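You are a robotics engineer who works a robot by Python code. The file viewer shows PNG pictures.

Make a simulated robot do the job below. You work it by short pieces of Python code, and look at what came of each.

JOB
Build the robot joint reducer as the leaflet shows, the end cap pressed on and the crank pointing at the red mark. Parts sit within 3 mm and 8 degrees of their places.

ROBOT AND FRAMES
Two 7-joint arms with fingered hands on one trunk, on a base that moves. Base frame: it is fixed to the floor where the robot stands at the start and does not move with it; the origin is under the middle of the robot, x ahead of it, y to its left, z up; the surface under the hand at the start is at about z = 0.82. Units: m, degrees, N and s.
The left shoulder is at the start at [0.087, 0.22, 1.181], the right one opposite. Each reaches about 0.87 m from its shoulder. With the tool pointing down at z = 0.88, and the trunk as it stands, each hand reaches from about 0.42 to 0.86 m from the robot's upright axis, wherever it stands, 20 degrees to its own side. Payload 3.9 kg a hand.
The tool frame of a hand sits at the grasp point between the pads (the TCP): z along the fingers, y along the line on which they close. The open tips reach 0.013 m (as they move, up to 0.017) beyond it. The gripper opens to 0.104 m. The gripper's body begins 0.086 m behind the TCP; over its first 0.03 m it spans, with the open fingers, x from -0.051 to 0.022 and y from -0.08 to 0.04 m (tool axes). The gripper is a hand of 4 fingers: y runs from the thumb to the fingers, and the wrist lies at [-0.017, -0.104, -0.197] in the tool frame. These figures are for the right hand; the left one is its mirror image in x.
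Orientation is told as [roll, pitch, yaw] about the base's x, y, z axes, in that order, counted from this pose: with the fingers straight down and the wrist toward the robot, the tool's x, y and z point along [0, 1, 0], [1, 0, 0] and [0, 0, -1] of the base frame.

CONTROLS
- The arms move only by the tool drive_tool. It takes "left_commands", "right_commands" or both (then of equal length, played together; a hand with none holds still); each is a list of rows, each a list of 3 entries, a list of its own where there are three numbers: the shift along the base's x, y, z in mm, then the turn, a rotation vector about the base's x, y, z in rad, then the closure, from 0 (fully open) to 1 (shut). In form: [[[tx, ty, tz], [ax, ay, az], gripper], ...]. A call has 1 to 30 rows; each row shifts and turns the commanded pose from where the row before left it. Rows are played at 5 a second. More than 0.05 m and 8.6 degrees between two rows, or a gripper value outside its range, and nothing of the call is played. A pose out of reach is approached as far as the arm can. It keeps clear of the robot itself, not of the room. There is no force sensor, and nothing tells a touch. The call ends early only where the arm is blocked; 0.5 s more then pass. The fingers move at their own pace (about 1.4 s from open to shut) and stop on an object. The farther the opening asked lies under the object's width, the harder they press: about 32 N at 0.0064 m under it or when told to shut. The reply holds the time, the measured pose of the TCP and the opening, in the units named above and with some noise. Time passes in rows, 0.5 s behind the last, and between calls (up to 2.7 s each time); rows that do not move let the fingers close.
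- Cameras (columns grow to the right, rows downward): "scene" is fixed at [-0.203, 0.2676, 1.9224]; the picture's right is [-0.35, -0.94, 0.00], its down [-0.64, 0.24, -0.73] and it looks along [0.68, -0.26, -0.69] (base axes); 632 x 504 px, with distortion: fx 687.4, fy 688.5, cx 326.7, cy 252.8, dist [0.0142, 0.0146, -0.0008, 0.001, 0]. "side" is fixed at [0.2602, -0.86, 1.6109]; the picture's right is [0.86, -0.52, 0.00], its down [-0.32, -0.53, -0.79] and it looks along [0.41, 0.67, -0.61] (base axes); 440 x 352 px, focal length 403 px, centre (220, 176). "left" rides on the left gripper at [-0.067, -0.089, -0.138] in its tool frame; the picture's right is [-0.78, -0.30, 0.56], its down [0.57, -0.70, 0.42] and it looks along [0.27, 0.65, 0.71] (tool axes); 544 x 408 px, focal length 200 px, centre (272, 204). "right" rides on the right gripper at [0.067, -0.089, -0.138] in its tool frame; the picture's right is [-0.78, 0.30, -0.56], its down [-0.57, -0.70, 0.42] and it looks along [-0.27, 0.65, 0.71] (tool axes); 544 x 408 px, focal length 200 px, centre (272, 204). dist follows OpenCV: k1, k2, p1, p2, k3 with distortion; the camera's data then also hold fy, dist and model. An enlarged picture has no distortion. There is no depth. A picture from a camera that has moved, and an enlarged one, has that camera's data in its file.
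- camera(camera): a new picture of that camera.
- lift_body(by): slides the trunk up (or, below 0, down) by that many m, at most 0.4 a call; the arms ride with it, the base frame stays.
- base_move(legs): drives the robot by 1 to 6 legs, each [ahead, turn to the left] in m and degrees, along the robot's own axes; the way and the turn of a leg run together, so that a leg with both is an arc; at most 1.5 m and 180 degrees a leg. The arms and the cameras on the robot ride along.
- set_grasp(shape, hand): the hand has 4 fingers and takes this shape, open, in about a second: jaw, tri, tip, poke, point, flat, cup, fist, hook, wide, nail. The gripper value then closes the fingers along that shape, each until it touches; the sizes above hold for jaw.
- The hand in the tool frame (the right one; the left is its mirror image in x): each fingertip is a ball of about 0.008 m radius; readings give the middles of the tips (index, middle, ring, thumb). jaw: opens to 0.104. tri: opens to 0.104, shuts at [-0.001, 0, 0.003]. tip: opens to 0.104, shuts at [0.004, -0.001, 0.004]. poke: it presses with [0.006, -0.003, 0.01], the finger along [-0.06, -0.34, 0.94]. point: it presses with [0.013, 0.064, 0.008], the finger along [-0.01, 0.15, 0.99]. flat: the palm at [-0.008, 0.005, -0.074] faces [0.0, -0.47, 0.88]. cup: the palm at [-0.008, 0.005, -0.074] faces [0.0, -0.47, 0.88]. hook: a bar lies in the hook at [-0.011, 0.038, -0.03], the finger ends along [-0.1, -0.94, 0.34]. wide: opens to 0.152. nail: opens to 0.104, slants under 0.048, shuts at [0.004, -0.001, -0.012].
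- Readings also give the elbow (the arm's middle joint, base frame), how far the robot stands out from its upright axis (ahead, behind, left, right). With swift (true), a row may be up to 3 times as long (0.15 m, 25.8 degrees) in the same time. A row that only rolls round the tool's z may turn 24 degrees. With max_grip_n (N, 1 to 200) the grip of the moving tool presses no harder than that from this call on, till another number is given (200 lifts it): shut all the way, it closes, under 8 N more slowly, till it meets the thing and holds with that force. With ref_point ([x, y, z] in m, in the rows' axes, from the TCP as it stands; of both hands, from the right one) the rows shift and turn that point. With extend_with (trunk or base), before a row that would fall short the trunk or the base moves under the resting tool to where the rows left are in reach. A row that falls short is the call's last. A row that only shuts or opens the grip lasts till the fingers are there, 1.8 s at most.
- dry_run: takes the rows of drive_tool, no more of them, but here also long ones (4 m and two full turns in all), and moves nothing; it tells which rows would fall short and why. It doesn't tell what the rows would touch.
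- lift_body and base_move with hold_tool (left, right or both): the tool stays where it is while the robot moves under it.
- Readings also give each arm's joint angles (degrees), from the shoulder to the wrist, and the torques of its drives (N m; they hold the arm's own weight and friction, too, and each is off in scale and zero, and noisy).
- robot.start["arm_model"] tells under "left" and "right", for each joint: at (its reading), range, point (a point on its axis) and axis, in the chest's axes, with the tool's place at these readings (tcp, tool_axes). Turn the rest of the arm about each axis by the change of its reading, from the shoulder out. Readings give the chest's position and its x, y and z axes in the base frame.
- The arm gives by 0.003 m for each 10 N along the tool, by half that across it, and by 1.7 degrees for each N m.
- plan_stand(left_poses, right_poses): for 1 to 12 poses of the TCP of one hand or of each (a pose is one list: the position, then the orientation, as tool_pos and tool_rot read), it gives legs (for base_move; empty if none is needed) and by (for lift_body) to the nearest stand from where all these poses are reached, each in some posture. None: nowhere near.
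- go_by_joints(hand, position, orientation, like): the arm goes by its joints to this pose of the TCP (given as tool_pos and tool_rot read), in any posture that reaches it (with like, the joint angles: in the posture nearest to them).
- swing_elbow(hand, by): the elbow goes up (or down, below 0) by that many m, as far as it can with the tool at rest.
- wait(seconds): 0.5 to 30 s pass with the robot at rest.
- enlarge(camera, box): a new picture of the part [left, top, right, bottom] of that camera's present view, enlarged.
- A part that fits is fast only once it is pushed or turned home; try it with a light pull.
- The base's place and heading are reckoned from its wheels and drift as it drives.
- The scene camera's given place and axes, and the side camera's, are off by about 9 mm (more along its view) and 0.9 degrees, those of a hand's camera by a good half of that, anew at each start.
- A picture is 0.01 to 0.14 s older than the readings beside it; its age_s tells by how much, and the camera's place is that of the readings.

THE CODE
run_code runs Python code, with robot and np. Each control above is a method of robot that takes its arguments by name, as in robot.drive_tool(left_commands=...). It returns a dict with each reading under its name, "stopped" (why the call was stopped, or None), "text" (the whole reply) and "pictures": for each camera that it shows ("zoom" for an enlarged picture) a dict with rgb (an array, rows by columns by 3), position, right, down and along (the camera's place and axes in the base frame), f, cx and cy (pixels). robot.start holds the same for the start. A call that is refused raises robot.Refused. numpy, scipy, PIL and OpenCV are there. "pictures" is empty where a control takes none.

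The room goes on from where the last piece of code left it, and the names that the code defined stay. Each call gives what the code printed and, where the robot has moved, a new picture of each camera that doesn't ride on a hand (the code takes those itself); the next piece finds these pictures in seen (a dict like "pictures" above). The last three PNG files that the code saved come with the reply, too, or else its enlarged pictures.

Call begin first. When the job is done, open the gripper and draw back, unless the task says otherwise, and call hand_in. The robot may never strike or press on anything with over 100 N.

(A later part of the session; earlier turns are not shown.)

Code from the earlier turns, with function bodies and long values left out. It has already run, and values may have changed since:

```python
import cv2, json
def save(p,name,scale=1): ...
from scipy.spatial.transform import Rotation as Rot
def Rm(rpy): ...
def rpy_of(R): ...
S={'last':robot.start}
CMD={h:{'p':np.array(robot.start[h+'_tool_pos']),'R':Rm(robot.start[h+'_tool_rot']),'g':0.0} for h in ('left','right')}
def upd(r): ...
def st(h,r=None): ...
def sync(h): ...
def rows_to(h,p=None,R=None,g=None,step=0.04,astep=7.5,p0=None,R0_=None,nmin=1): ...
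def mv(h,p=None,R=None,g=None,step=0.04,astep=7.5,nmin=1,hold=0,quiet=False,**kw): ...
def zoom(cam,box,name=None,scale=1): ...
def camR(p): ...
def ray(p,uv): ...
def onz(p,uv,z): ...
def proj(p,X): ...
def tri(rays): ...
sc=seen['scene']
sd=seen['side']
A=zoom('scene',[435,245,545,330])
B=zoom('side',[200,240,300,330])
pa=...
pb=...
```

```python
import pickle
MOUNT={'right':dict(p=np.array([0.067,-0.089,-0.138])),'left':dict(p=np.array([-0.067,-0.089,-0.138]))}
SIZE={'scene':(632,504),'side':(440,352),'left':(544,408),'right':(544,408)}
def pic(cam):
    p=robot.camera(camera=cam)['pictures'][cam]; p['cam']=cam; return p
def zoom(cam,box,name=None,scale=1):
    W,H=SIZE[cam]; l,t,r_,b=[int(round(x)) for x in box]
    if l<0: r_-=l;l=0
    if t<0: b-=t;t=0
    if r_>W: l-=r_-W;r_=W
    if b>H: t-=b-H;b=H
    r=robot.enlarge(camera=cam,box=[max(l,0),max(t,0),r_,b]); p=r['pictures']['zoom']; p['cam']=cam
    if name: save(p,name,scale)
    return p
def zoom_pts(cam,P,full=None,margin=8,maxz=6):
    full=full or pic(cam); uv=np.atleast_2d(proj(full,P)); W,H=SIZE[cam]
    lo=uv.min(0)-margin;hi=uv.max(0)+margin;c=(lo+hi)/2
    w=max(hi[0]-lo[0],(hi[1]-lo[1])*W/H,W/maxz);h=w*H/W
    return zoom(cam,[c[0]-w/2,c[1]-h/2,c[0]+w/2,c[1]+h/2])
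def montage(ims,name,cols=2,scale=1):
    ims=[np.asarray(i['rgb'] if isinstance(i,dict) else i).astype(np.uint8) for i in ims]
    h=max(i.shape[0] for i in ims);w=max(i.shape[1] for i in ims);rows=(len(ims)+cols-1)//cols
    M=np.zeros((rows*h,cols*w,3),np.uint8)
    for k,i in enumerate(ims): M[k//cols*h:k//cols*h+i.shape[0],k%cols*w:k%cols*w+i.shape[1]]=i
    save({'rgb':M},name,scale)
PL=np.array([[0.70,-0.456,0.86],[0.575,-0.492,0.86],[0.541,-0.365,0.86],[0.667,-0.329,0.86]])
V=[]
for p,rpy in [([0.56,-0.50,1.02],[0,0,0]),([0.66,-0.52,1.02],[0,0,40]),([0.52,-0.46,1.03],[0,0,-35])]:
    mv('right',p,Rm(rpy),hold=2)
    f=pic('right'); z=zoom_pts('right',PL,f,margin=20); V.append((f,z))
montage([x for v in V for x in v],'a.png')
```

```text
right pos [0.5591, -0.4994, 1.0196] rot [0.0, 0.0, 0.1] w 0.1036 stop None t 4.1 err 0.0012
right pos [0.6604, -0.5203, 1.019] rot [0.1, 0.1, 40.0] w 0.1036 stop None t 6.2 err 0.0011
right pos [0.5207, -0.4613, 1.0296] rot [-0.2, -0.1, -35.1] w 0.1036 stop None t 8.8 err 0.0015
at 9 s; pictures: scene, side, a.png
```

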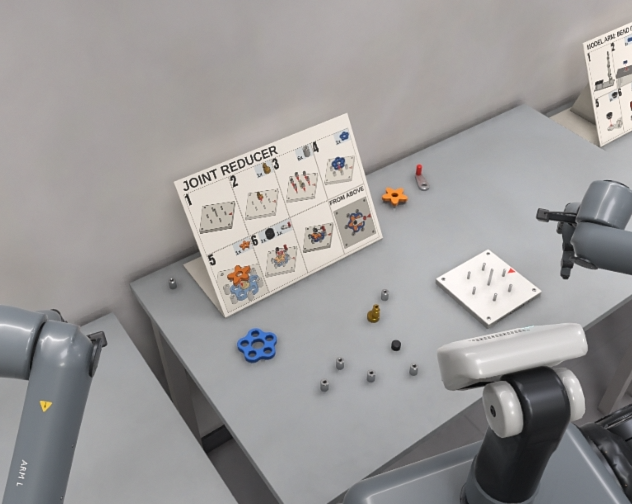

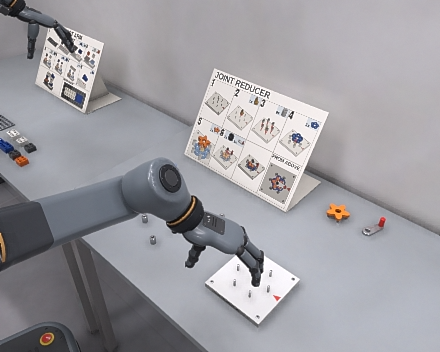

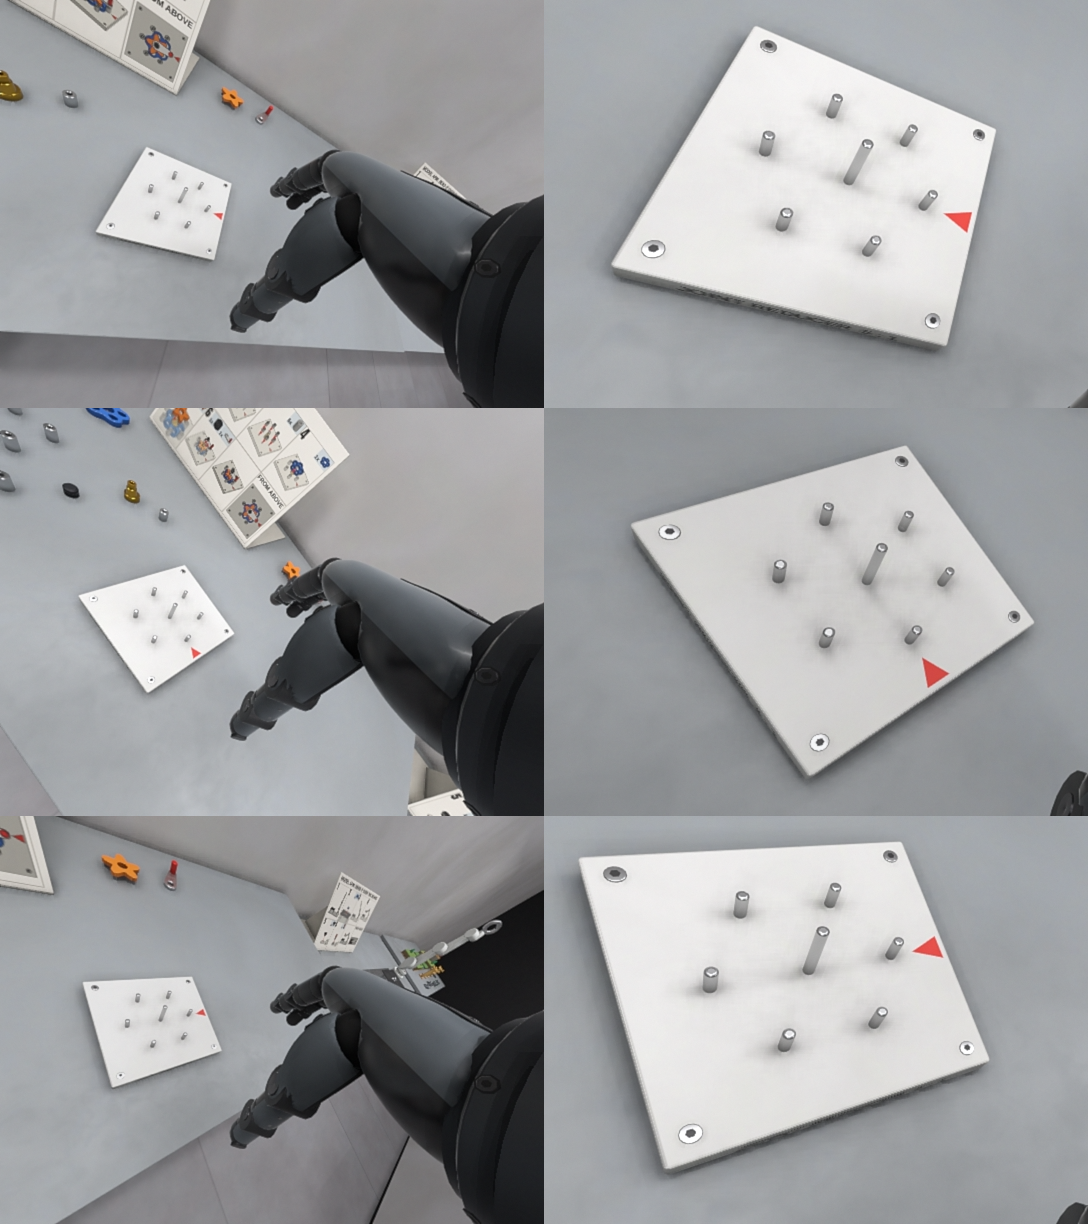

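```python
from scipy import ndimage as ndi
from scipy.optimize import least_squares
def gray(p): return np.asarray(p['rgb'],float).mean(2)
def darkblob(p,uv,rad,up=4):
    g=gray(p); u,v=uv; R=int(np.ceil(rad*1.6))+2
    x0,y0=int(u)-R,int(v)-R
    if x0<0 or y0<0 or x0+2*R>=g.shape[1] or y0+2*R>=g.shape[0]: return None
    w=cv2.resize(g[y0:y0+2*R+1,x0:x0+2*R+1],None,fx=up,fy=up,interpolation=cv2.INTER_CUBIC)
    yy,xx=np.mgrid[:w.shape[0],:w.shape[1]]; X=x0+(xx+.5)/up;Y=y0+(yy+.5)/up
    sm=ndi.gaussian_filter(w,rad*up*0.25)
    m=np.hypot(X-u,Y-v)<rad*0.8
    i=np.unravel_index(np.argmin(np.where(m,sm,999)),w.shape); cu,cv=X[i],Y[i]
    for it in range(3):
        d=np.hypot(X-cu,Y-cv); lo=np.percentile(w[d<rad*0.4],20); hi=np.percentile(w[(d>rad*0.55)&(d<rad*0.8)],50)
        lab,n=ndi.label((w<(lo+hi)/2)&(d<rad*0.75)); 
        if n==0: return None
        k=lab[np.unravel_index(np.argmin(d),d.shape)]
        if k==0: return None
        cu,cv=X[lab==k].mean(),Y[lab==k].mean()
    return np.array([cu,cv])
def redtri(p,uv,rad):
    im=np.asarray(p['rgb'],float); red=im[...,0]-im[...,1]
    yy,xx=np.mgrid[:red.shape[0],:red.shape[1]]; m=np.hypot(xx+.5-uv[0],yy+.5-uv[1])<rad
    if not m.any(): return None
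    mx=red[m].max()
    if mx<50: return None
    bg=np.median(red[m]); w=np.clip((red-bg)/(mx-bg)*1.4-0.2,0,1)*m
    return np.array([(w*(xx+.5)).sum()/w.sum(),(w*(yy+.5)).sum()/w.sum()])
init=[dict(s1=(979,134),s2=(932,321),s3=(653,248),s4=(768,46),red=(961,220)),
      dict(s1=(1013,616-408),s2=(819,742-408),s3=(669,532-408),s4=(901,461-408),red=(933,675-408)),
      dict(s1=(890,856-816),s2=(966,1048-816),s3=(690,1133-816),s4=(614,874-816),red=(930,948-816))]
OBS=[]
def addobs(p,d):
    OBS.append((p,d))
for (f,z),d in zip(V,init):
    o={}
    for k,uv in d.items():
        uv=np.array([uv[0]-544,uv[1]],float)
        o[k]=redtri(z,uv,30) if k=='red' else darkblob(z,uv,8)
    print({k:v.round(1) for k,v in o.items()}); addobs(z,o)
for k in init[0]:
    X,e=tri([ray(p,d[k]) for p,d in OBS]);print(k,X.round(4),np.round(e,4))
```

```text
{'s1': array([435.9, 133.8]), 's2': array([389.3, 320.2]), 's3': array([109.5, 248.2]), 's4': array([224.8,  45.2]), 'red': array([417. , 219.6])}
{'s1': array([471.4, 207.4]), 's2': array([276. , 334.2]), 's3': array([125.7, 123.3]), 's4': array([358.8,  52.3]), 'red': array([389.2, 265.1])}
{'s1': array([346.9,  39.3]), 's2': array([423.3, 231.4]), 's3': array([146.7, 317.3]), 's4': array([71. , 57.2]), 'red': array([386. , 132.5])}
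s1 [ 0.7229 -0.4469  0.843 ] [0.0003 0.0014 0.0012]
s2 [ 0.5941 -0.4846  0.8424] [0.0004 0.0022 0.002 ]
s3 [ 0.5562 -0.3566  0.844 ] [0.0004 0.0019 0.0018]
s4 [ 0.6842 -0.319   0.8443] [0.0004 0.0009 0.0009]
red [ 0.659  -0.4677  0.841 ] [0.0004 0.0021 0.0017]
at 9 s; pictures: none, as the robot has not moved
```

```python
LM={k:tri([ray(p,d[k]) for p,d in OBS])[0] for k in init[0]}
def addfixed(p,d,s):
    o={}
    for k in LM:
        if k in d:
            uv=np.array(d[k],float)/s
            o[k]=redtri(p,uv,30) if k=='red' else darkblob(p,uv,0.0045*p['f']/np.linalg.norm(LM[k]-p['position']))
    addobs(p,o); return o
A['cam']='scene';B['cam']='side'
pa['red']=(700,250);pb['red']=(650,452)
print(addfixed(A,pa,1.6),addfixed(B,pb,2))
CORR={c:np.zeros(6) for c in SIZE}
def cpose(p,corr=None):
    c=CORR[p['cam']] if corr is None else corr
    R=camR(p); return np.array(p['position'])+R.T@c[:3], Rot.from_rotvec(c[3:]).as_matrix()@R
def C(p):
    o,R=cpose(p); q=dict(p); q.update(position=o,right=R[0],down=R[1],along=R[2]); return q
def BA(verbose=True):
    names=[k for k in LM if sum(k in d and d[k] is not None for p,d in OBS)>=2]; cams=list(SIZE)
    hv=[i for i,(p,d) in enumerate(OBS) if p['cam'] in('left','right')]
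    x0=np.concatenate([np.concatenate([CORR[c] for c in cams]),np.concatenate([LM[k] for k in names]),np.zeros(6*len(hv))])
    Rs=[camR(p) for p,d in OBS]
    def res(x,det=False):
        cc={c:x[6*i:6*i+6] for i,c in enumerate(cams)}; L={k:x[24+3*i:27+3*i] for i,k in enumerate(names)}
        nz=x[24+3*len(names):].reshape(-1,6); out=[];dd=[]
        for i,(p,d) in enumerate(OBS):
            c=cc[p['cam']]+(nz[hv.index(i)] if i in hv else 0); R=Rs[i]
            o=np.array(p['position'])+R.T@c[:3]; R=Rot.from_rotvec(c[3:]).as_matrix()@R
            for k,uv in d.items():
                if uv is None or k not in L: continue
                q=R@(L[k]-o); e=(np.array([p['cx'],p['cy']])+p['f']*q[:2]/q[2]-uv)
                mm=e*np.linalg.norm(q)/p['f']*1000
                out+=list(mm/0.25); dd.append((i,p['cam'],k,mm))
        for c in cams:
            s=(0.006,0.01) if c in('scene','side') else (0.004,0.007)
            out+=list(cc[c][:3]/s[0])+list(cc[c][3:]/s[1])
        out+=list((nz[:,:3]/0.0004).ravel())+list((nz[:,3:]/0.001).ravel())
        return (dd,nz) if det else np.array(out)
    s=least_squares(res,x0,loss='soft_l1',f_scale=2,x_scale=1e-3); x=s.x
    for i,c in enumerate(cams): CORR[c]=x[6*i:6*i+6].copy()
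    for i,k in enumerate(names): LM[k]=x[24+3*i:27+3*i].copy()
    dd,nz=res(x,True); cov=np.sqrt(np.diag(np.linalg.inv(s.jac.T@s.jac)))
    if verbose:
        for i,c in enumerate(cams): print(c,(CORR[c][:3]*1000).round(1),np.degrees(CORR[c][3:]).round(2),'sd',(cov[6*i:6*i+3]*1000).round(1))
        for i,k in enumerate(names): print(k,LM[k].round(4),(cov[24+3*i:27+3*i]*1000).round(2))
        e=np.array([d[3] for d in dd]);print('rms mm',np.sqrt((e**2).mean()),'noise',(nz[:,:3]*1000).std(0).round(2),np.degrees(nz[:,3:]).std(0).round(3))
        print([(d[0],d[1],d[2],d[3].round(1)) for d in dd if np.linalg.norm(d[3])>0.8])
BA()
def autoobs(p,keys,add=True):
    q=C(p);o={};H,W=p['rgb'].shape[:2]
    for k in keys:
        uv=proj(q,LM[k]); s=p['f']/(camR(q)@(LM[k]-q['position']))[2]
        if not(s>0 and 10<uv[0]<W-10 and 10<uv[1]<H-10): continue
        if k=='red': m=redtri(p,uv,0.016*s)
        elif k[0]=='s' and k[1].isdigit(): m=darkblob(p,uv,0.0045*s)
        else: m=darkblob(p,uv,0.008*s)
        if m is not None: o[k]=m
    if add: addobs(p,o)
    return o
def draw(p,pts,col=(0,255,0),im=None,r=2):
    im=np.ascontiguousarray(np.asarray(p['rgb']).astype(np.uint8)).copy() if im is None else im
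    for uv in pts: cv2.circle(im,(int(round((uv[0]-.5)*16)),int(round((uv[1]-.5)*16))),r*16,col,1,cv2.LINE_AA,4)
    return im
PK=['s1','s2','s3','s4','red'];ims=[]
for p,rpy in [([0.70,-0.48,1.00],[0,20,20]),([0.60,-0.44,1.00],[20,-10,0]),([0.55,-0.53,0.96],[-15,-20,15]),([0.72,-0.46,1.02],[0,0,75])]:
    rows=rows_to('right',p,Rm(rpy))[0]; d=robot.dry_run(right_commands=rows); print(d['text'][:200])
    mv('right',p,Rm(rpy),hold=2)
    f=pic('right'); z=zoom_pts('right',np.array([LM[k] for k in PK]),f,margin=10); o=autoobs(z,PK); ims.append(draw(z,o.values()))
montage(ims,'a.png')
```

```text
{'s1': array([306.40686813,  55.61785714]), 's2': array([570.17634758, 263.61245353]), 's3': array([309.26202128, 426.47095745]), 's4': array([ 49.17465415, 201.90242095]), 'red': array([437.91891756, 157.09865394])} {'s1': array([389.57464029, 152.23770983]), 's2': array([249.80229831, 300.0837242 ]), 's3': array([ 70.73256501, 162.43705674]), 's4': array([214.61904762,  35.61681548]), 'red': array([325.41137989, 226.42931442])}
scene [ 0.4 -0.8  5.8] [0.84 0.69 0.54] sd [5.  5.  6.1]
side [ 1.6  2.9 -7.3] [ 0.11 -0.67  0.03] sd [3.8 4.1 4.1]
left [ 0. -0.  0.] [-0.  0. -0.] sd [4. 4. 4.]
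right [4.3 2.1 0.9] [ 0.42  0.27 -0.32] sd [2.3 2.1 2.8]
s1 [ 0.7247 -0.4516  0.8375] [0.94 0.85 5.  ]
s2 [ 0.5939 -0.4889  0.8371] [0.77 0.82 4.78]
s3 [ 0.5565 -0.3582  0.8378] [0.76 0.76 4.68]
s4 [ 0.6873 -0.3209  0.8379] [0.84 0.84 4.9 ]
red [ 0.6598 -0.4722  0.8358] [0.77 0.78 4.9 ]
rms mm 0.10844220330070778 noise [0.24 0.16 0.36] [0.012 0.016 0.034]
[]
right hand would fall short: row 8 (row 8: the arm is stretched; short by 0.007 m and 2.0 degrees; no clear posture reaches the last pose from here; it does with the base 0.1 m ahead and 0.0 to the le
right pos [0.6917, -0.4793, 1.0] rot [-0.2, 19.3, 17.8] w 0.1036 stop None t 11.0 err 0.0083
every row is in reach
right fingertips at the last pose, as now bent (base frame): [[0.651, -0.429, 1.013], [0.652, -0.45, 1.004], [0.652, -0.474, 0.999], [0.533, -0.436, 0.99]]
right pos [0.591, -0.4367, 1.0016] rot [20.9, -9.9, -2.1] w 0.1036 stop None t 13.0 err 0.0097
every row is in reach
right fingertips at the last pose, as now bent (base frame): [[0.595, -0.505, 0.977], [0.6, -0.527, 0.982], [0.601, -0.55, 0.991], [0.488, -0.541, 0.939]]
right pos [0.5395, -0.5282, 0.9607] rot [-13.9, -21.2, 12.7] w 0.1036 stop None t 14.9 err 0.0107
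right hand would fall short: row 8, 9 (row 8: the arm is stretched; short by 0.017 m and 6.0 degrees; no clear posture reaches the last pose from here; it does with the base 0.2 m ahead and 0.0 to the
right pos [0.6774, -0.4728, 1.01] rot [-3.8, -3.5, 61.0] w 0.1036 stop None t 17.1 err 0.0456
at 17 s; pictures: scene, side, a.png
```

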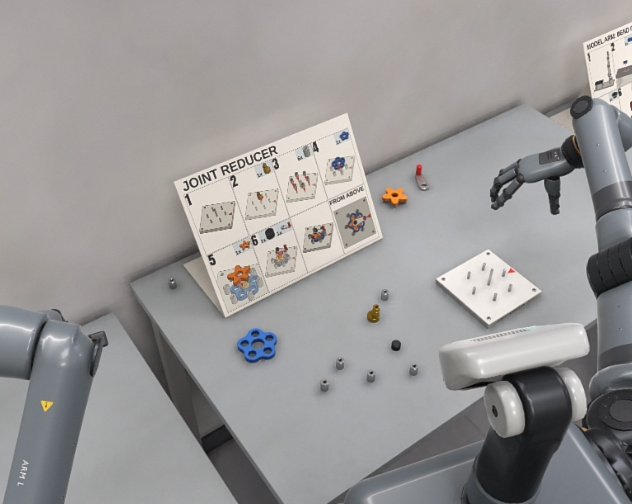

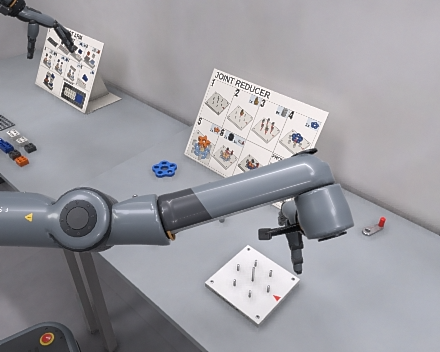

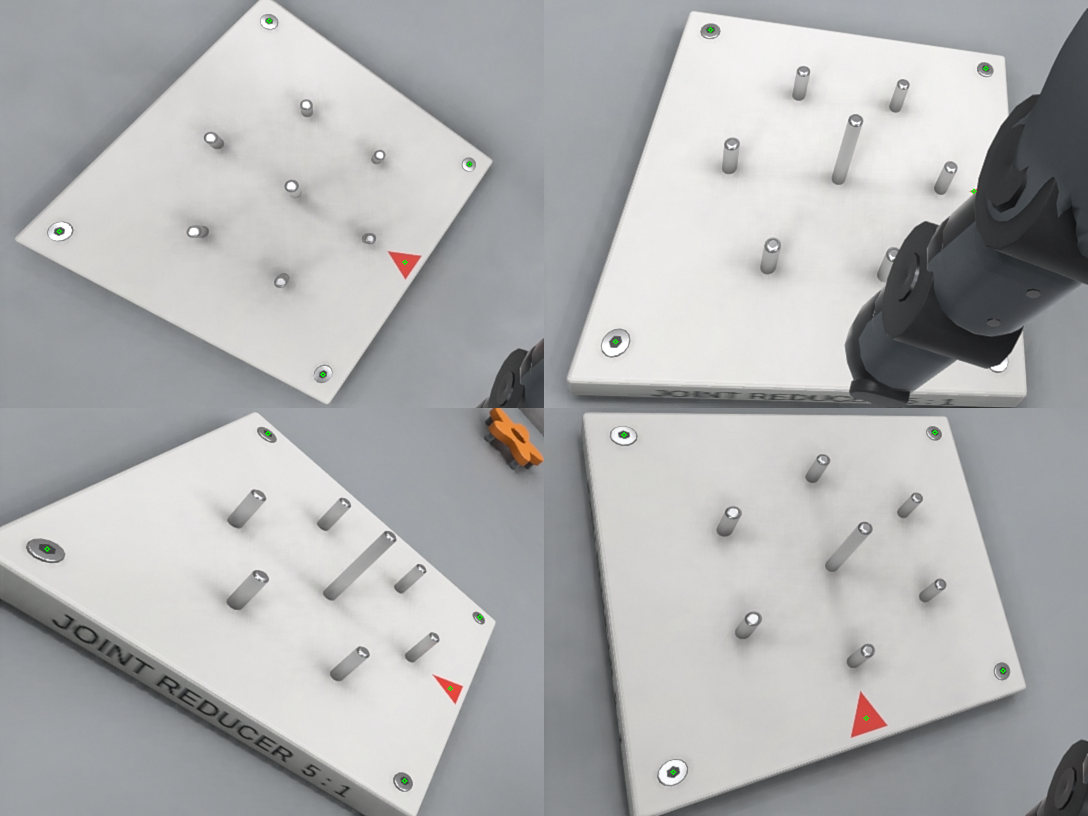

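```python
print(S['last']['text'][:600])
OBS[6][1].pop('red',None);OBS[6][1].pop('s2',None)
sync('right')
BA()
def mv(h,p=None,R=None,g=None,step=0.04,astep=7.5,nmin=1,hold=0,quiet=False,**kw):
    rows,p,R,g=rows_to(h,p,R,g,step,astep,nmin=nmin)
    rows+= [[[0,0,0],[0,0,0],float(g)]]*hold
    for i in range(0,len(rows),30):
        r=upd(robot.drive_tool(**{h+'_commands':rows[i:i+30]},**kw))
        bad=r['stopped'] or 'short' in r['text']
        if bad: break
    CMD[h].update(p=p,R=R,g=g)
    e=np.array(r[h+'_tool_pos'])-p
    if not quiet or bad: print(st(h,r),'err mm',(e*1000).round(1))
    if bad:
        print('PROBLEM',r['stopped'],[l for l in r['text'].split('\n') if 'short' in l or 'block' in l]); sync(h)
        raise RuntimeError('move failed')
    return r
scC=C(dict(sc,cam='scene'))
def undist(uv):
    K=np.array([[687.4,0,326.7],[0,688.5,252.8],[0,0,1]]);u=cv2.undistortPoints(np.array([[uv]],float),K,sc['dist'],P=K);return u[0,0]
for n,uv in dict(cam=(373,317),r1=(385,297),r2=(340,366),r3=(371,379),r4=(414,373),r5=(324,388),r6=(173,286),cap=(396,348),blue=(257,348),star=(395,201),crank=(424,187),leafL=(225,318),leafR=(383,239),leafback=(183,264),tabc=(130,283),tab2=(523,103),front=(420,450)).items():
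    print(n,onz(scC,undist(uv),0.822).round(3))
```

```text
time: 17.1
left_tool_pos: [0.4506, 0.4207, 1.1505]
left_tool_rot: [0.0, 0.0, 0.0]
left_gripper_width: 0.1038
left_shape: jaw
left_fingertips: [[-0.0118, 0.0584, 0.0032], [0.0109, 0.0595, 0.0039], [0.0347, 0.0606, 0.0], [-0.0002, -0.06, 0.0007]]
left_joint angles: [4.3, 70.3, 35.7, 127.1, 76.7, -101.0, 25.6]
left_joint torques: [8.63, 11.39, 6.36, -1.04, -0.93, 0.96, 0.08]
left_elbow: [0.1093, 0.4993, 1.0949]
right_tool_pos: [0.6774, -0.4728, 1.01]
right_tool_rot: [-3.8, -3.5, 61.0]
right_gripper_width: 0.1036
right_shape: jaw
right_fingertips: [[0.0122, 0.0576, 0.0028], [-0.0116, 0.0604, 0.004
scene [-1.1 -2.3  4.5] [0.93 0.7  0.7 ] sd [4.1 4.4 4.6]
side [ 2.5  0.8 -6.6] [ 0.18 -0.58  0.06] sd [3.3 3.3 3. ]
left [-0.  0.  0.] [0. 0. 0.] sd [4. 4. 4.]
right [ 4.  -0.2  0.3] [ 0.5   0.24 -0.13] sd [0.9 0.9 1. ]
s1 [ 0.7252 -0.4503  0.8377] [0.58 0.57 1.01]
s2 [ 0.5942 -0.4878  0.8379] [0.52 0.59 0.95]
s3 [ 0.5567 -0.3571  0.8383] [0.49 0.54 0.96]
s4 [ 0.6875 -0.3196  0.8381] [0.51 0.56 1.  ]
red [ 0.6602 -0.471   0.8364] [0.5  0.55 0.97]
rms mm 0.11166999882949152 noise [0.22 0.31 0.6 ] [0.027 0.042 0.016]
[]
cam [ 0.651 -0.14   0.822]
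r1 [ 0.694 -0.186  0.822]
r2 [ 0.557 -0.031  0.822]
r3 [ 0.508 -0.077  0.822]
r4 [ 0.493 -0.161  0.822]
r5 [0.519 0.016 0.822]
r6 [0.88  0.238 0.822]
cap [ 0.561 -0.152  0.822]
blue [0.654 0.11  0.822]
star [ 0.981 -0.335  0.822]
crank [ 1.007 -0.427  0.822]
leafL [0.753 0.152 0.822]
leafR [ 0.864 -0.253  0.822]
leafback [0.94  0.204 0.822]
tabc [0.92  0.324 0.822]
tab2 [ 1.264 -0.869  0.822]
front [ 0.339 -0.101  0.822]
at 17 s; pictures: none, as the robot has not moved
```

```python
mv('right',[0.56,-0.50,1.05],Rm([0,0,20]))
for n,uv in dict(r1=(385,292),r2=(340,361.5),r3=(371.5,374),r4=(414.5,367.5),r5=(324.5,382.5)).items(): LM[n]=onz(scC,undist(uv),0.845)
LM['camtop']=onz(scC,undist((375.5,306.5)),0.858)
RK=['r1','r2','r3','r4','r5','camtop'];ims=[];tmp=[]
for cam,groups in (('scene',[['r1','camtop','r4'],['r2','r3','r5']]),('side',[['r1','camtop'],['r2','r3','r5','r4']])):
    f=C(pic(cam))
    for g in groups:
        z=zoom_pts(cam,np.array([LM[k] for k in g]),f,margin=10); o=autoobs(z,g,add=False); tmp.append((z,o))
        ims.append(draw(z,[proj(C(z),LM[k]) for k in g],(255,0,0),draw(z,o.values())))
montage(ims,'a.png')
```

```text
right pos [0.5602, -0.4986, 1.0518] rot [-0.1, -0.1, 19.7] w 0.1036 stop None t 18.8 err mm [0.2 1.4 1.8]
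at 19 s; pictures: scene, side, a.png
```

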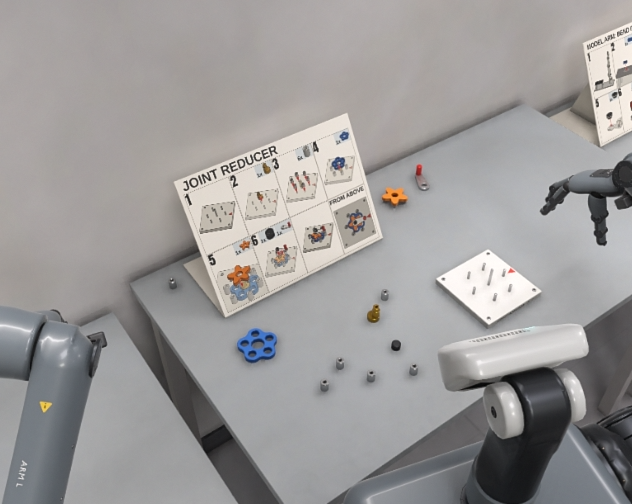

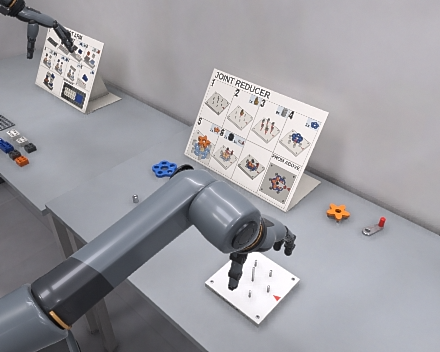

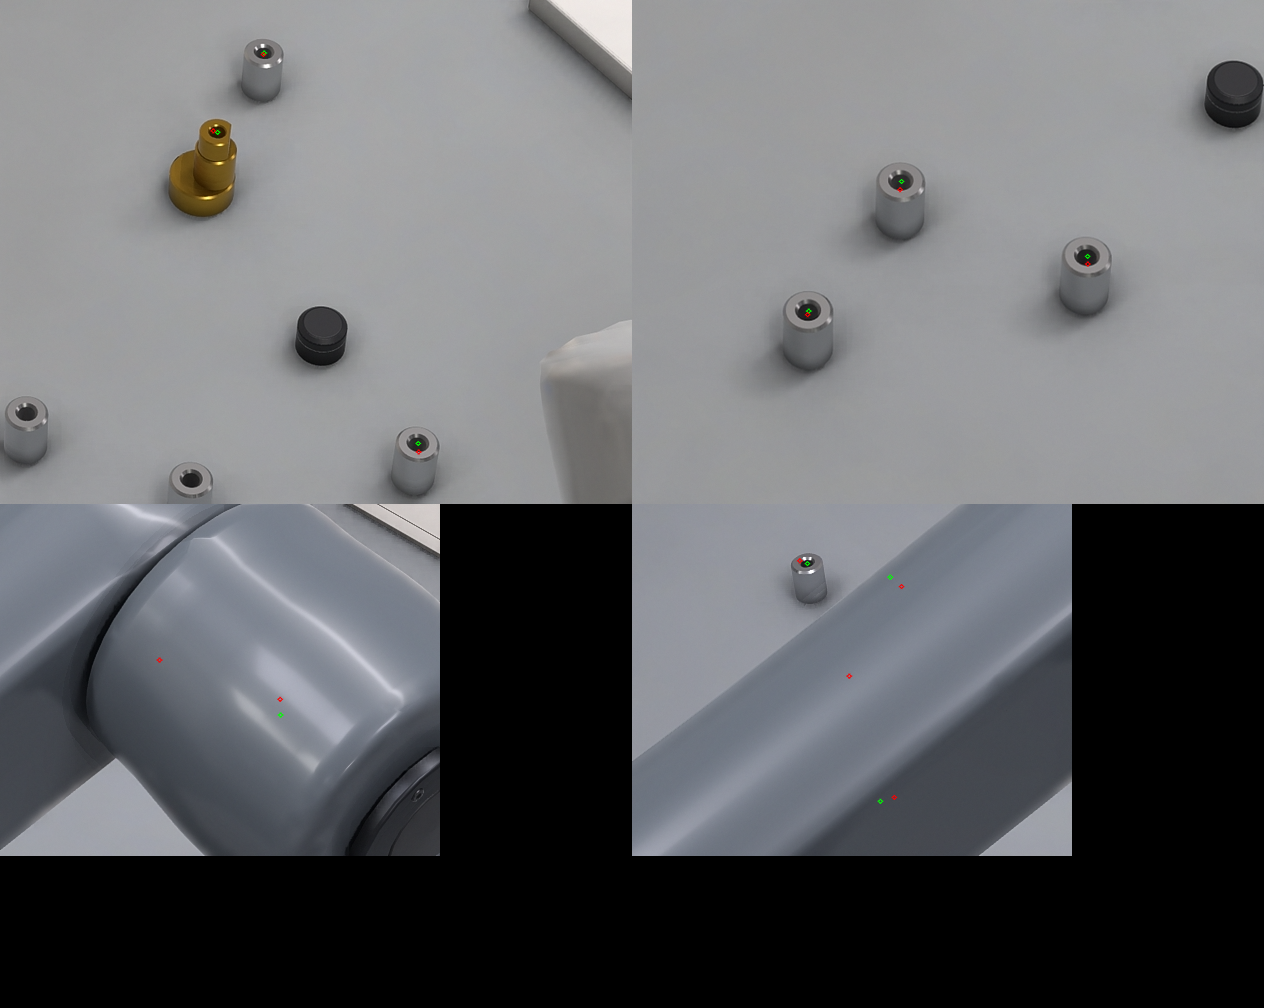

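```python
for z,o in tmp[:2]:
    addobs(z,o)
    for k,uv in o.items(): LM[k]=onz(C(z),uv,LM[k][2])
addobs(tmp[3][0],{'r5':tmp[3][1]['r5']})
ims=[];tmp=[]
def views(cam,groups,margin=14):
    f=C(pic(cam))
    for g in groups:
        z=zoom_pts(cam,np.array([LM[k] for k in g]),f,margin=margin); o=autoobs(z,g,add=False); tmp.append((z,o))
        ims.append(draw(z,[proj(C(z),LM[k]) for k in g],(255,0,0),draw(z,o.values())))
mv('right',[0.60,-0.27,1.03],Rm([0,0,20]),hold=2)
views('right',[['r1','camtop'],['r2','r3','r4','r5']])
mv('right',[0.60,-0.12,1.03],Rm([0,0,60]),hold=2)
views('right',[['r2','r3','r5'],['r3','r4']])
mv('right',[0.46,-0.18,1.0],Rm([0,0,0]),hold=2)
views('right',[['r1','camtop'],['r2','r3','r5']])
montage(ims,'a.png')
```

```text
right pos [0.6018, -0.267, 1.0297] rot [-0.1, 0.3, 19.8] w 0.1036 stop None t 20.6 err mm [ 1.8  3.  -0.3]
right pos [0.601, -0.1192, 1.0328] rot [-0.3, 0.3, 60.1] w 0.1036 stop None t 22.4 err mm [1.  0.8 2.8]
right pos [0.4601, -0.1799, 1.0015] rot [-0.2, 0.1, -0.3] w 0.1036 stop None t 25.0 err mm [0.1 0.1 1.5]
at 25 s; pictures: scene, side, a.png
```

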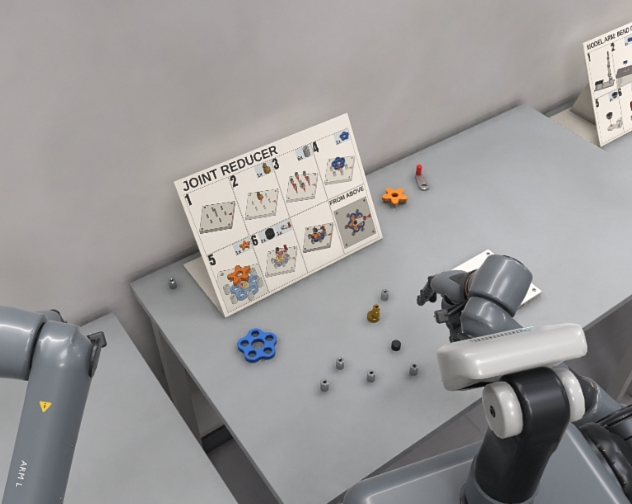

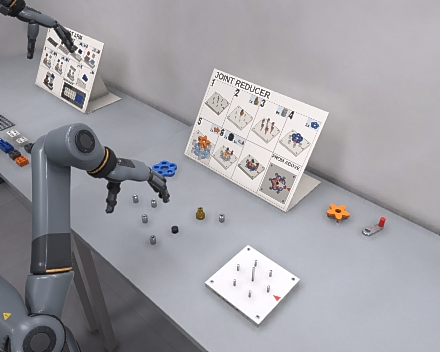

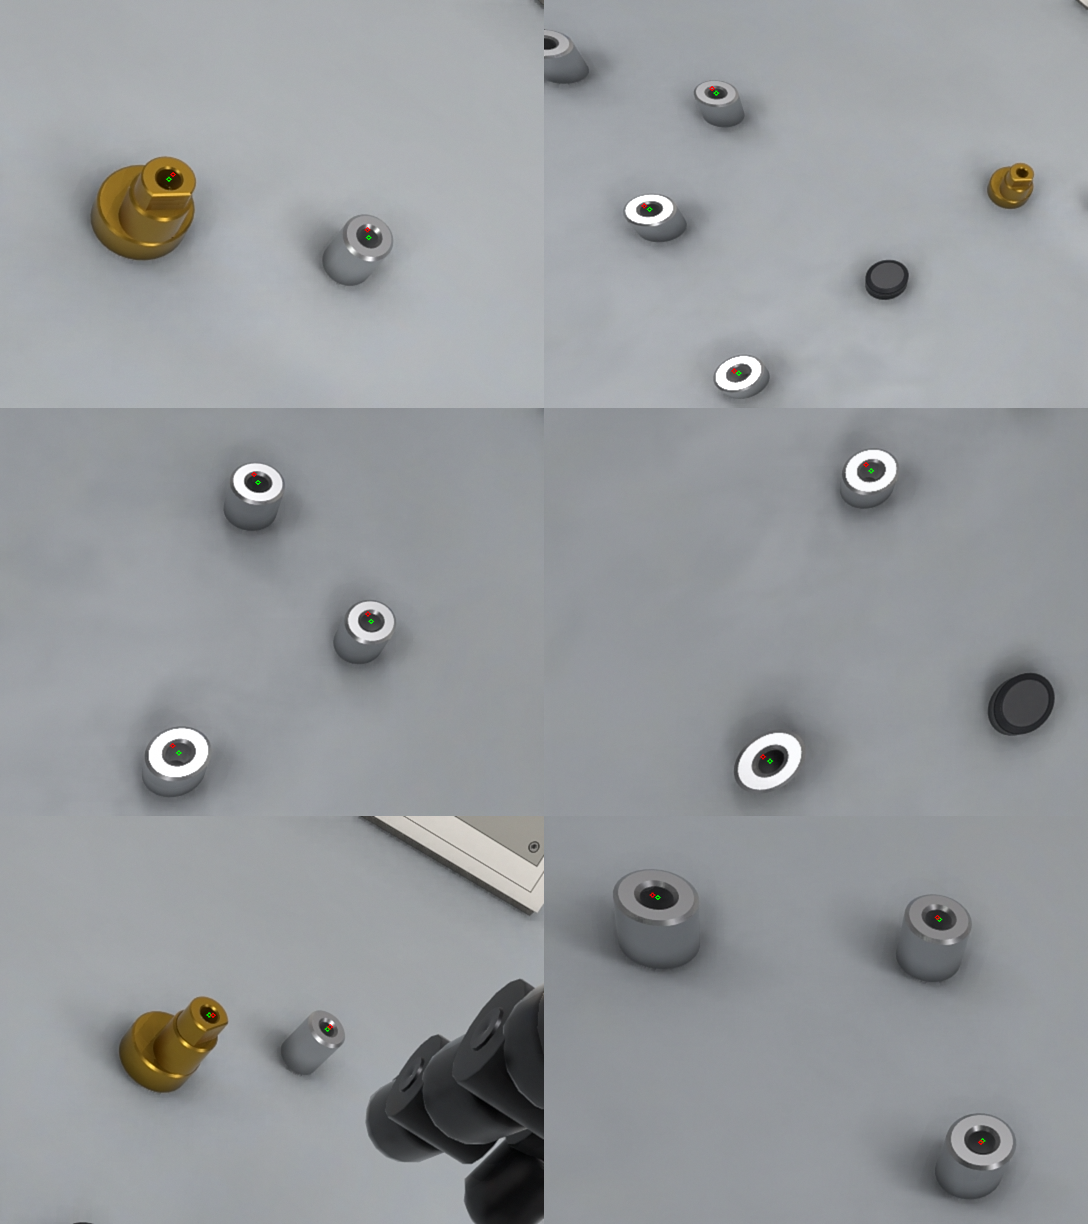

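```python
for z,o in tmp: addobs(z,o)
BA(False)
ims=[];tmp=[]
views('side',[['r1','camtop'],['r2','r3','r5','r4']],10)
mv('right',[0.46,-0.45,1.08],Rm([0,0,0]),hold=2)
mv('left',[0.55,0.12,1.03],Rm([0,0,-30]),hold=4)
views('left',[['r1','camtop'],['r2','r3','r5']])
mv('left',[0.55,0.02,1.0],Rm([-15,0,-70]),hold=4)
views('left',[['r1','camtop'],['r3','r4']])
mv('left',[0.46,0.05,1.0],Rm([0,-15,0]),hold=4)
views('left',[['r1','camtop'],['r2','r3']])
montage(ims,'a.png',3)
```

```text
right pos [0.4569, -0.4495, 1.078] rot [-0.1, 0.1, -0.2] w 0.1036 stop None t 27.3 err mm [-3.1  0.5 -2. ]
left pos [0.5483, 0.1213, 1.0281] rot [0.2, 0.0, -29.9] w 0.1038 stop None t 30.2 err mm [-1.7  1.3 -1.9]
left pos [0.5502, 0.0197, 0.9982] rot [-14.7, -0.3, -70.0] w 0.1038 stop None t 32.3 err mm [ 0.2 -0.3 -1.8]
left pos [0.4601, 0.0502, 0.9985] rot [0.1, -15.0, 0.0] w 0.1038 stop None t 35.2 err mm [ 0.1  0.2 -1.5]
at 35 s; pictures: scene, side, a.png
```

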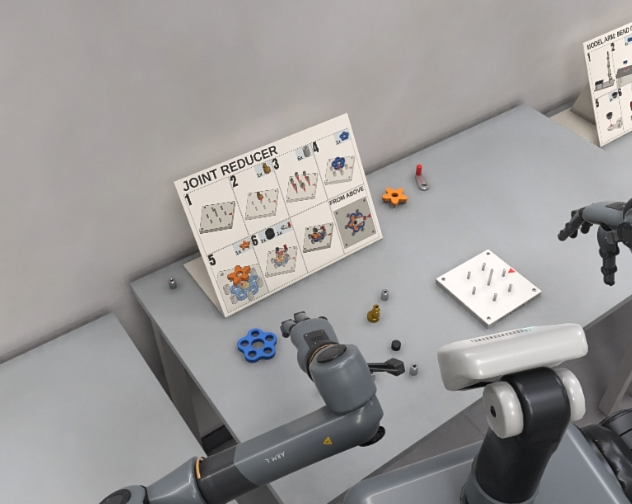

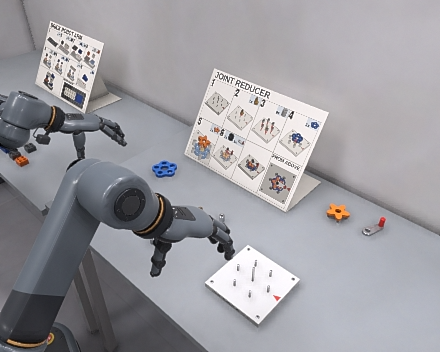

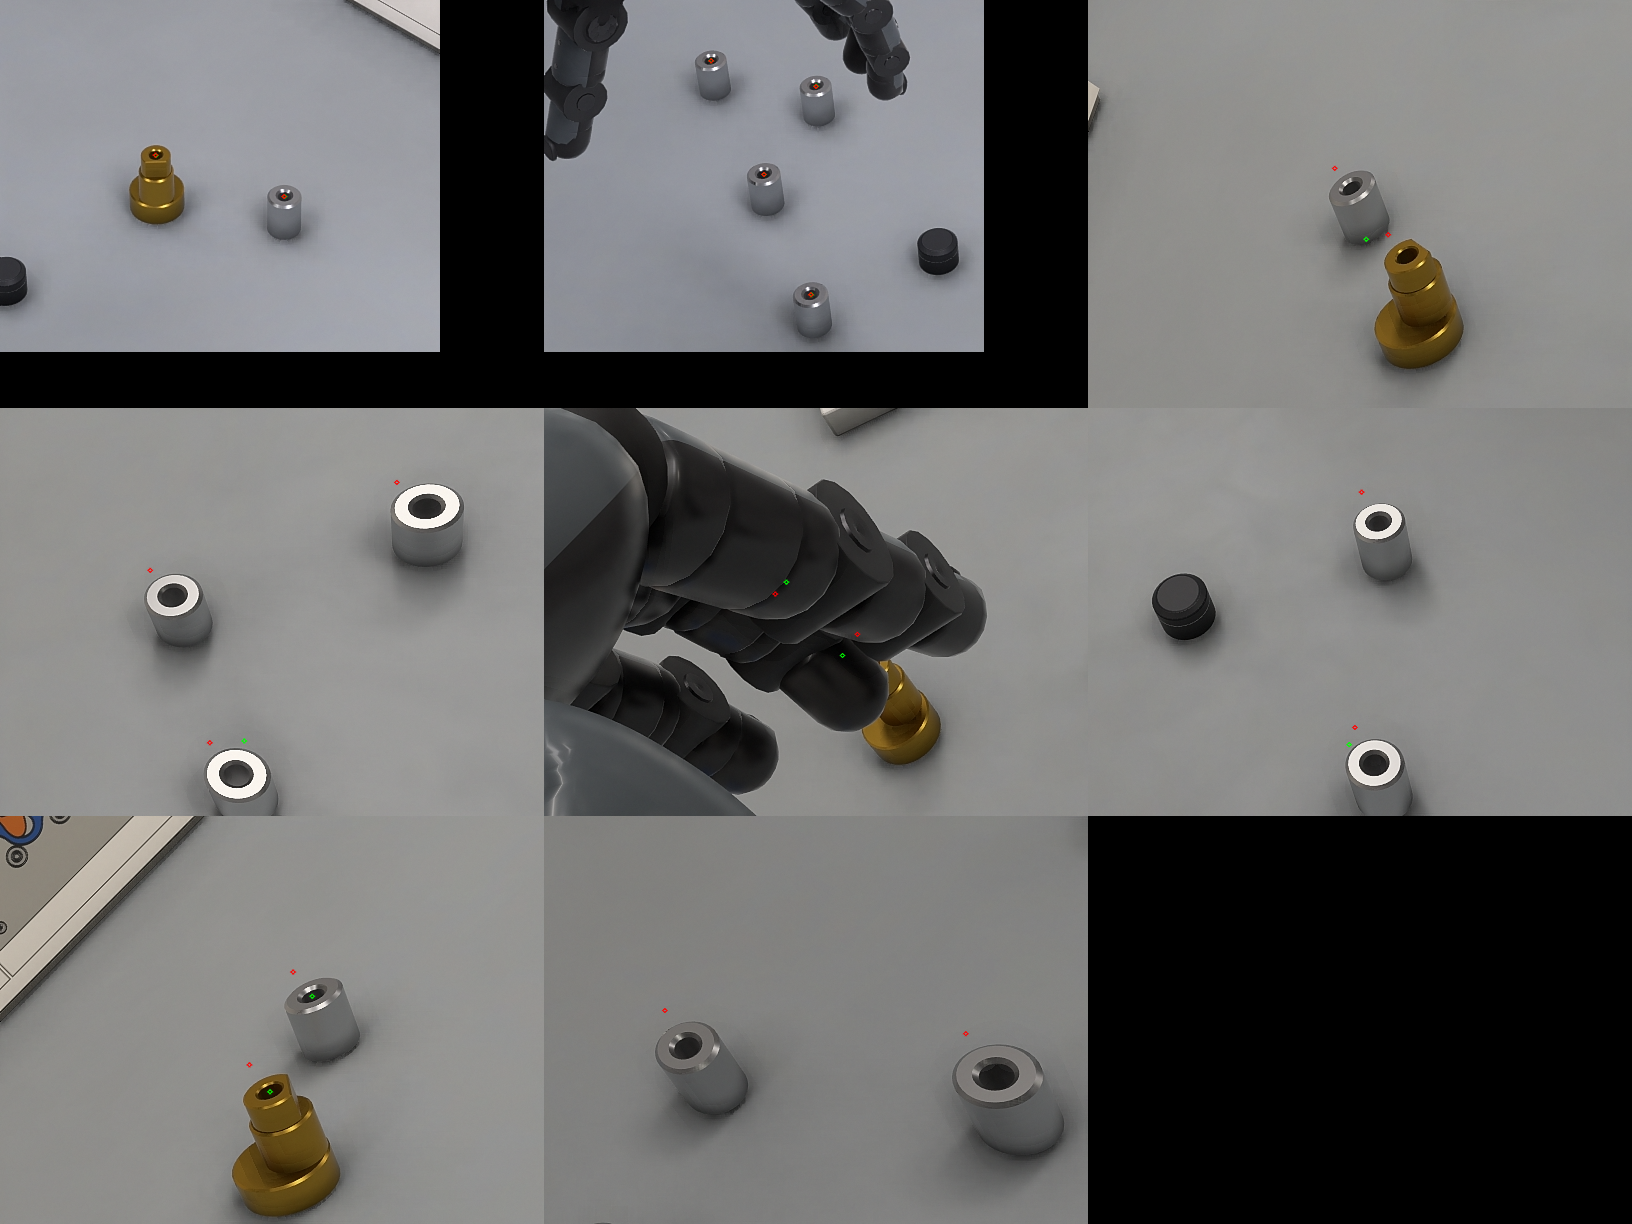

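```python
for z,o in tmp[:2]: addobs(z,o)
man={2:dict(r1=(1351,187),camtop=(1407,255)),3:dict(r2=(174,595),r3=(426,506),r5=(236,774)),5:dict(r4=(1378,521),r3=(1374,763)),6:dict(r1=(312,996),camtop=(269,1091)),7:dict(r2=(685,1047),r3=(996,1075))}
for i,d in man.items():
    z=tmp[i][0];o={}
    for k,uv in d.items():
        uv=np.array(uv,float)-[544*(i%3),408*(i//3)]; s=z['f']/np.linalg.norm(LM[k]-z['position'])
        o[k]=darkblob(z,uv,0.008*s); print(k,uv,o[k])
    addobs(z,o)
BA()
```

```text
r1 [263. 187.] [263.67240958 188.22144835]
camtop [319. 255.] [319.42208883 256.01502239]
r2 [174. 187.] [172.58385727 187.40897309]
r3 [426.  98.] [425.62669193  98.69529835]
r5 [236. 366.] [236.3362224  366.13934996]
r4 [290. 113.] [290.54334003 113.49741559]
r3 [286. 355.] [286.26951885 354.94590774]
r1 [312. 180.] [312.31912689 180.23188768]
camtop [269. 275.] [270.05137594 275.77607634]
r2 [141. 231.] [143.37259513 230.64862121]
r3 [452. 259.] [453.4618691  258.51477445]
scene [-4.1 -1.2  4.7] [0.91 0.6  0.81] sd [3.  3.4 2.2]
side [ 2.2 -1.2 -6.5] [ 0.3  -0.58  0.17] sd [2.3 2.8 1.4]
left [-1.1 -6.7  3.8] [-0.4   0.46 -0.18] sd [1.5 1.5 1.1]
right [ 4.1 -0.4  0.4] [ 0.46  0.21 -0.1 ] sd [0.8 0.8 0.7]
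s1 [ 0.7255 -0.4502  0.8377] [0.48 0.47 0.88]
s2 [ 0.5946 -0.4878  0.8379] [0.43 0.44 0.81]
s3 [ 0.5569 -0.3571  0.8381] [0.36 0.37 0.8 ]
s4 [ 0.6877 -0.3195  0.838 ] [0.4  0.42 0.84]
red [ 0.6605 -0.471   0.8364] [0.44 0.45 0.84]
r1 [ 0.6919 -0.1833  0.8416] [0.45 0.44 0.93]
r2 [ 0.5558 -0.0306  0.8415] [0.4  0.41 1.  ]
r3 [ 0.5082 -0.0762  0.8417] [0.36 0.36 0.97]
r4 [ 0.4952 -0.1602  0.8417] [0.36 0.37 0.94]
r5 [0.5181 0.0148 0.8415] [0.41 0.44 1.06]
camtop [ 0.6464 -0.1431  0.8575] [0.41 0.41 0.9 ]
rms mm 0.09122658260035224 noise [0.18 0.3  0.42] [0.033 0.035 0.017]
[]
at 35 s; pictures: none, as the robot has not moved
```

```python
pickle.dump((OBS,LM,CORR),open('cal.pkl','wb'))
PC=np.mean([LM[k] for k in ('s1','s2','s3','s4')],0); ZP=LM['red'][2]
v=(LM['s1']+LM['s2']-LM['s3']-LM['s4']); v2=(LM['s1']+LM['s4']-LM['s3']-LM['s2'])
TH=(np.degrees(np.arctan2(v[1],v[0]))+np.degrees(np.arctan2(v2[1],v2[0]))-90)/2; print(PC,ZP,TH)
pa2=dict(c=(525,237),p0=(642,238),p1=(453,182),p2=(316,261),p3=(365,402),p4=(558,462),p5=(697,377))
pb2=dict(c=(470,217),p0=(586,361),p1=(604,240),p2=(486,160),p3=(349,194),p4=(322,313),p5=(441,400))
for k in pa2:
    X,e=tri([ray(C(A),(np.array(pa2[k])+.5)/1.6),ray(C(B),(np.array(pb2[k])+.5)/2)]);d=X-PC
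    print(k,X.round(4),np.round(e,4),'r %.1f ang %.1f h %.1f'%(np.hypot(*d[:2])*1000,np.degrees(np.arctan2(d[1],d[0]))-TH,(X[2]-ZP)*1000))
def circ(c,r,z=None,n=48,R=None):
    t=np.linspace(0,2*np.pi,n+1); c=np.array(c,float)
    if z is not None: c=np.r_[c[:2],z]
    P=np.c_[r*np.cos(t),r*np.sin(t),0*t]
    return c+(P if R is None else P@R.T)
def overlay(p,curves,scale=2,col=(0,255,0),corr=True,crop=None):
    q=C(p) if corr else p
    im=cv2.resize(np.asarray(p['rgb']).astype(np.uint8),None,fx=scale,fy=scale,interpolation=cv2.INTER_CUBIC)
    for c in curves:
        cl=col
        if isinstance(c,tuple): c,cl=c
        uv=np.atleast_2d(proj(q,c))*scale-0.5
        cv2.polylines(im,[np.round(uv*16).astype(np.int32)],False,cl,1,cv2.LINE_AA,4)
    if crop is not None:
        X,half=crop; u=(proj(q,X)*scale).astype(int); im=np.pad(im,((half,half),(half,half),(0,0)))[max(u[1],0):u[1]+2*half,max(u[0],0):u[0]+2*half]
    return im
```

```text
[ 0.64119196 -0.40363417  0.83791595] 0.8364188941702478 -73.92817567362032
c [ 0.6411 -0.4036  0.8831] [0.0001 0.0001] r 0.2 ang 224.3 h 46.7
p0 [ 0.6534 -0.4468  0.8562] [0.0002 0.0002] r 44.9 ang -0.2 h 19.8
p1 [ 0.6848 -0.4143  0.8558] [0. 0.] r 44.9 ang 60.2 h 19.4
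p2 [ 0.6722 -0.371   0.856 ] [0. 0.] r 45.0 ang 120.4 h 19.6
p3 [ 0.6286 -0.3602  0.8559] [0.0001 0.0001] r 45.2 ang 180.1 h 19.5
p4 [ 0.5975 -0.3927  0.8557] [0.0001 0.0001] r 45.0 ang 239.9 h 19.3
p5 [ 0.6099 -0.436   0.8561] [0.0001 0.0001] r 45.0 ang -60.1 h 19.6
at 35 s; pictures: none, as the robot has not moved
```

```python
ZT=0.8222
def dirv(a): return np.array([np.cos(np.radians(a)),np.sin(np.radians(a)),0])
def cam_model(c,a,z0,e=0.005,R1=0.013,h1=0.011,R2=0.008,h2=0.026,R3=0.0065,h3=0.036,fl=0.0045):
    c=np.r_[c[:2],0];E=c+e*dirv(a)
    w=np.sqrt(R3**2-fl**2); f=c-fl*dirv(a)+[0,0,z0+h3]
    return [circ(E,R1,z0),circ(E,R1,z0+h1),circ(c,R2,z0+h1),circ(c,R2,z0+h2),circ(c,R3,z0+h3),np.array([f+w*dirv(a+90),f-w*dirv(a+90)])]
def rol_model(c,z0,r=0.008,h=0.020): return [circ(c,r,z0),circ(c,r,z0+h),circ(c,0.003,z0+h)]
idx=[i for i,(p,d) in enumerate(OBS) if 'camtop' in d]; print(idx)
ims=[overlay(OBS[i][0],cam_model(LM['camtop'],62,ZT)+rol_model(LM['r1'],ZT),scale=3,crop=(LM['camtop']-[0,0,0.02],260)) for i in idx]
montage(ims,'a.png',3)
```

```text
[9, 12, 16, 18, 20, 23]
at 35 s; pictures: a.png
```

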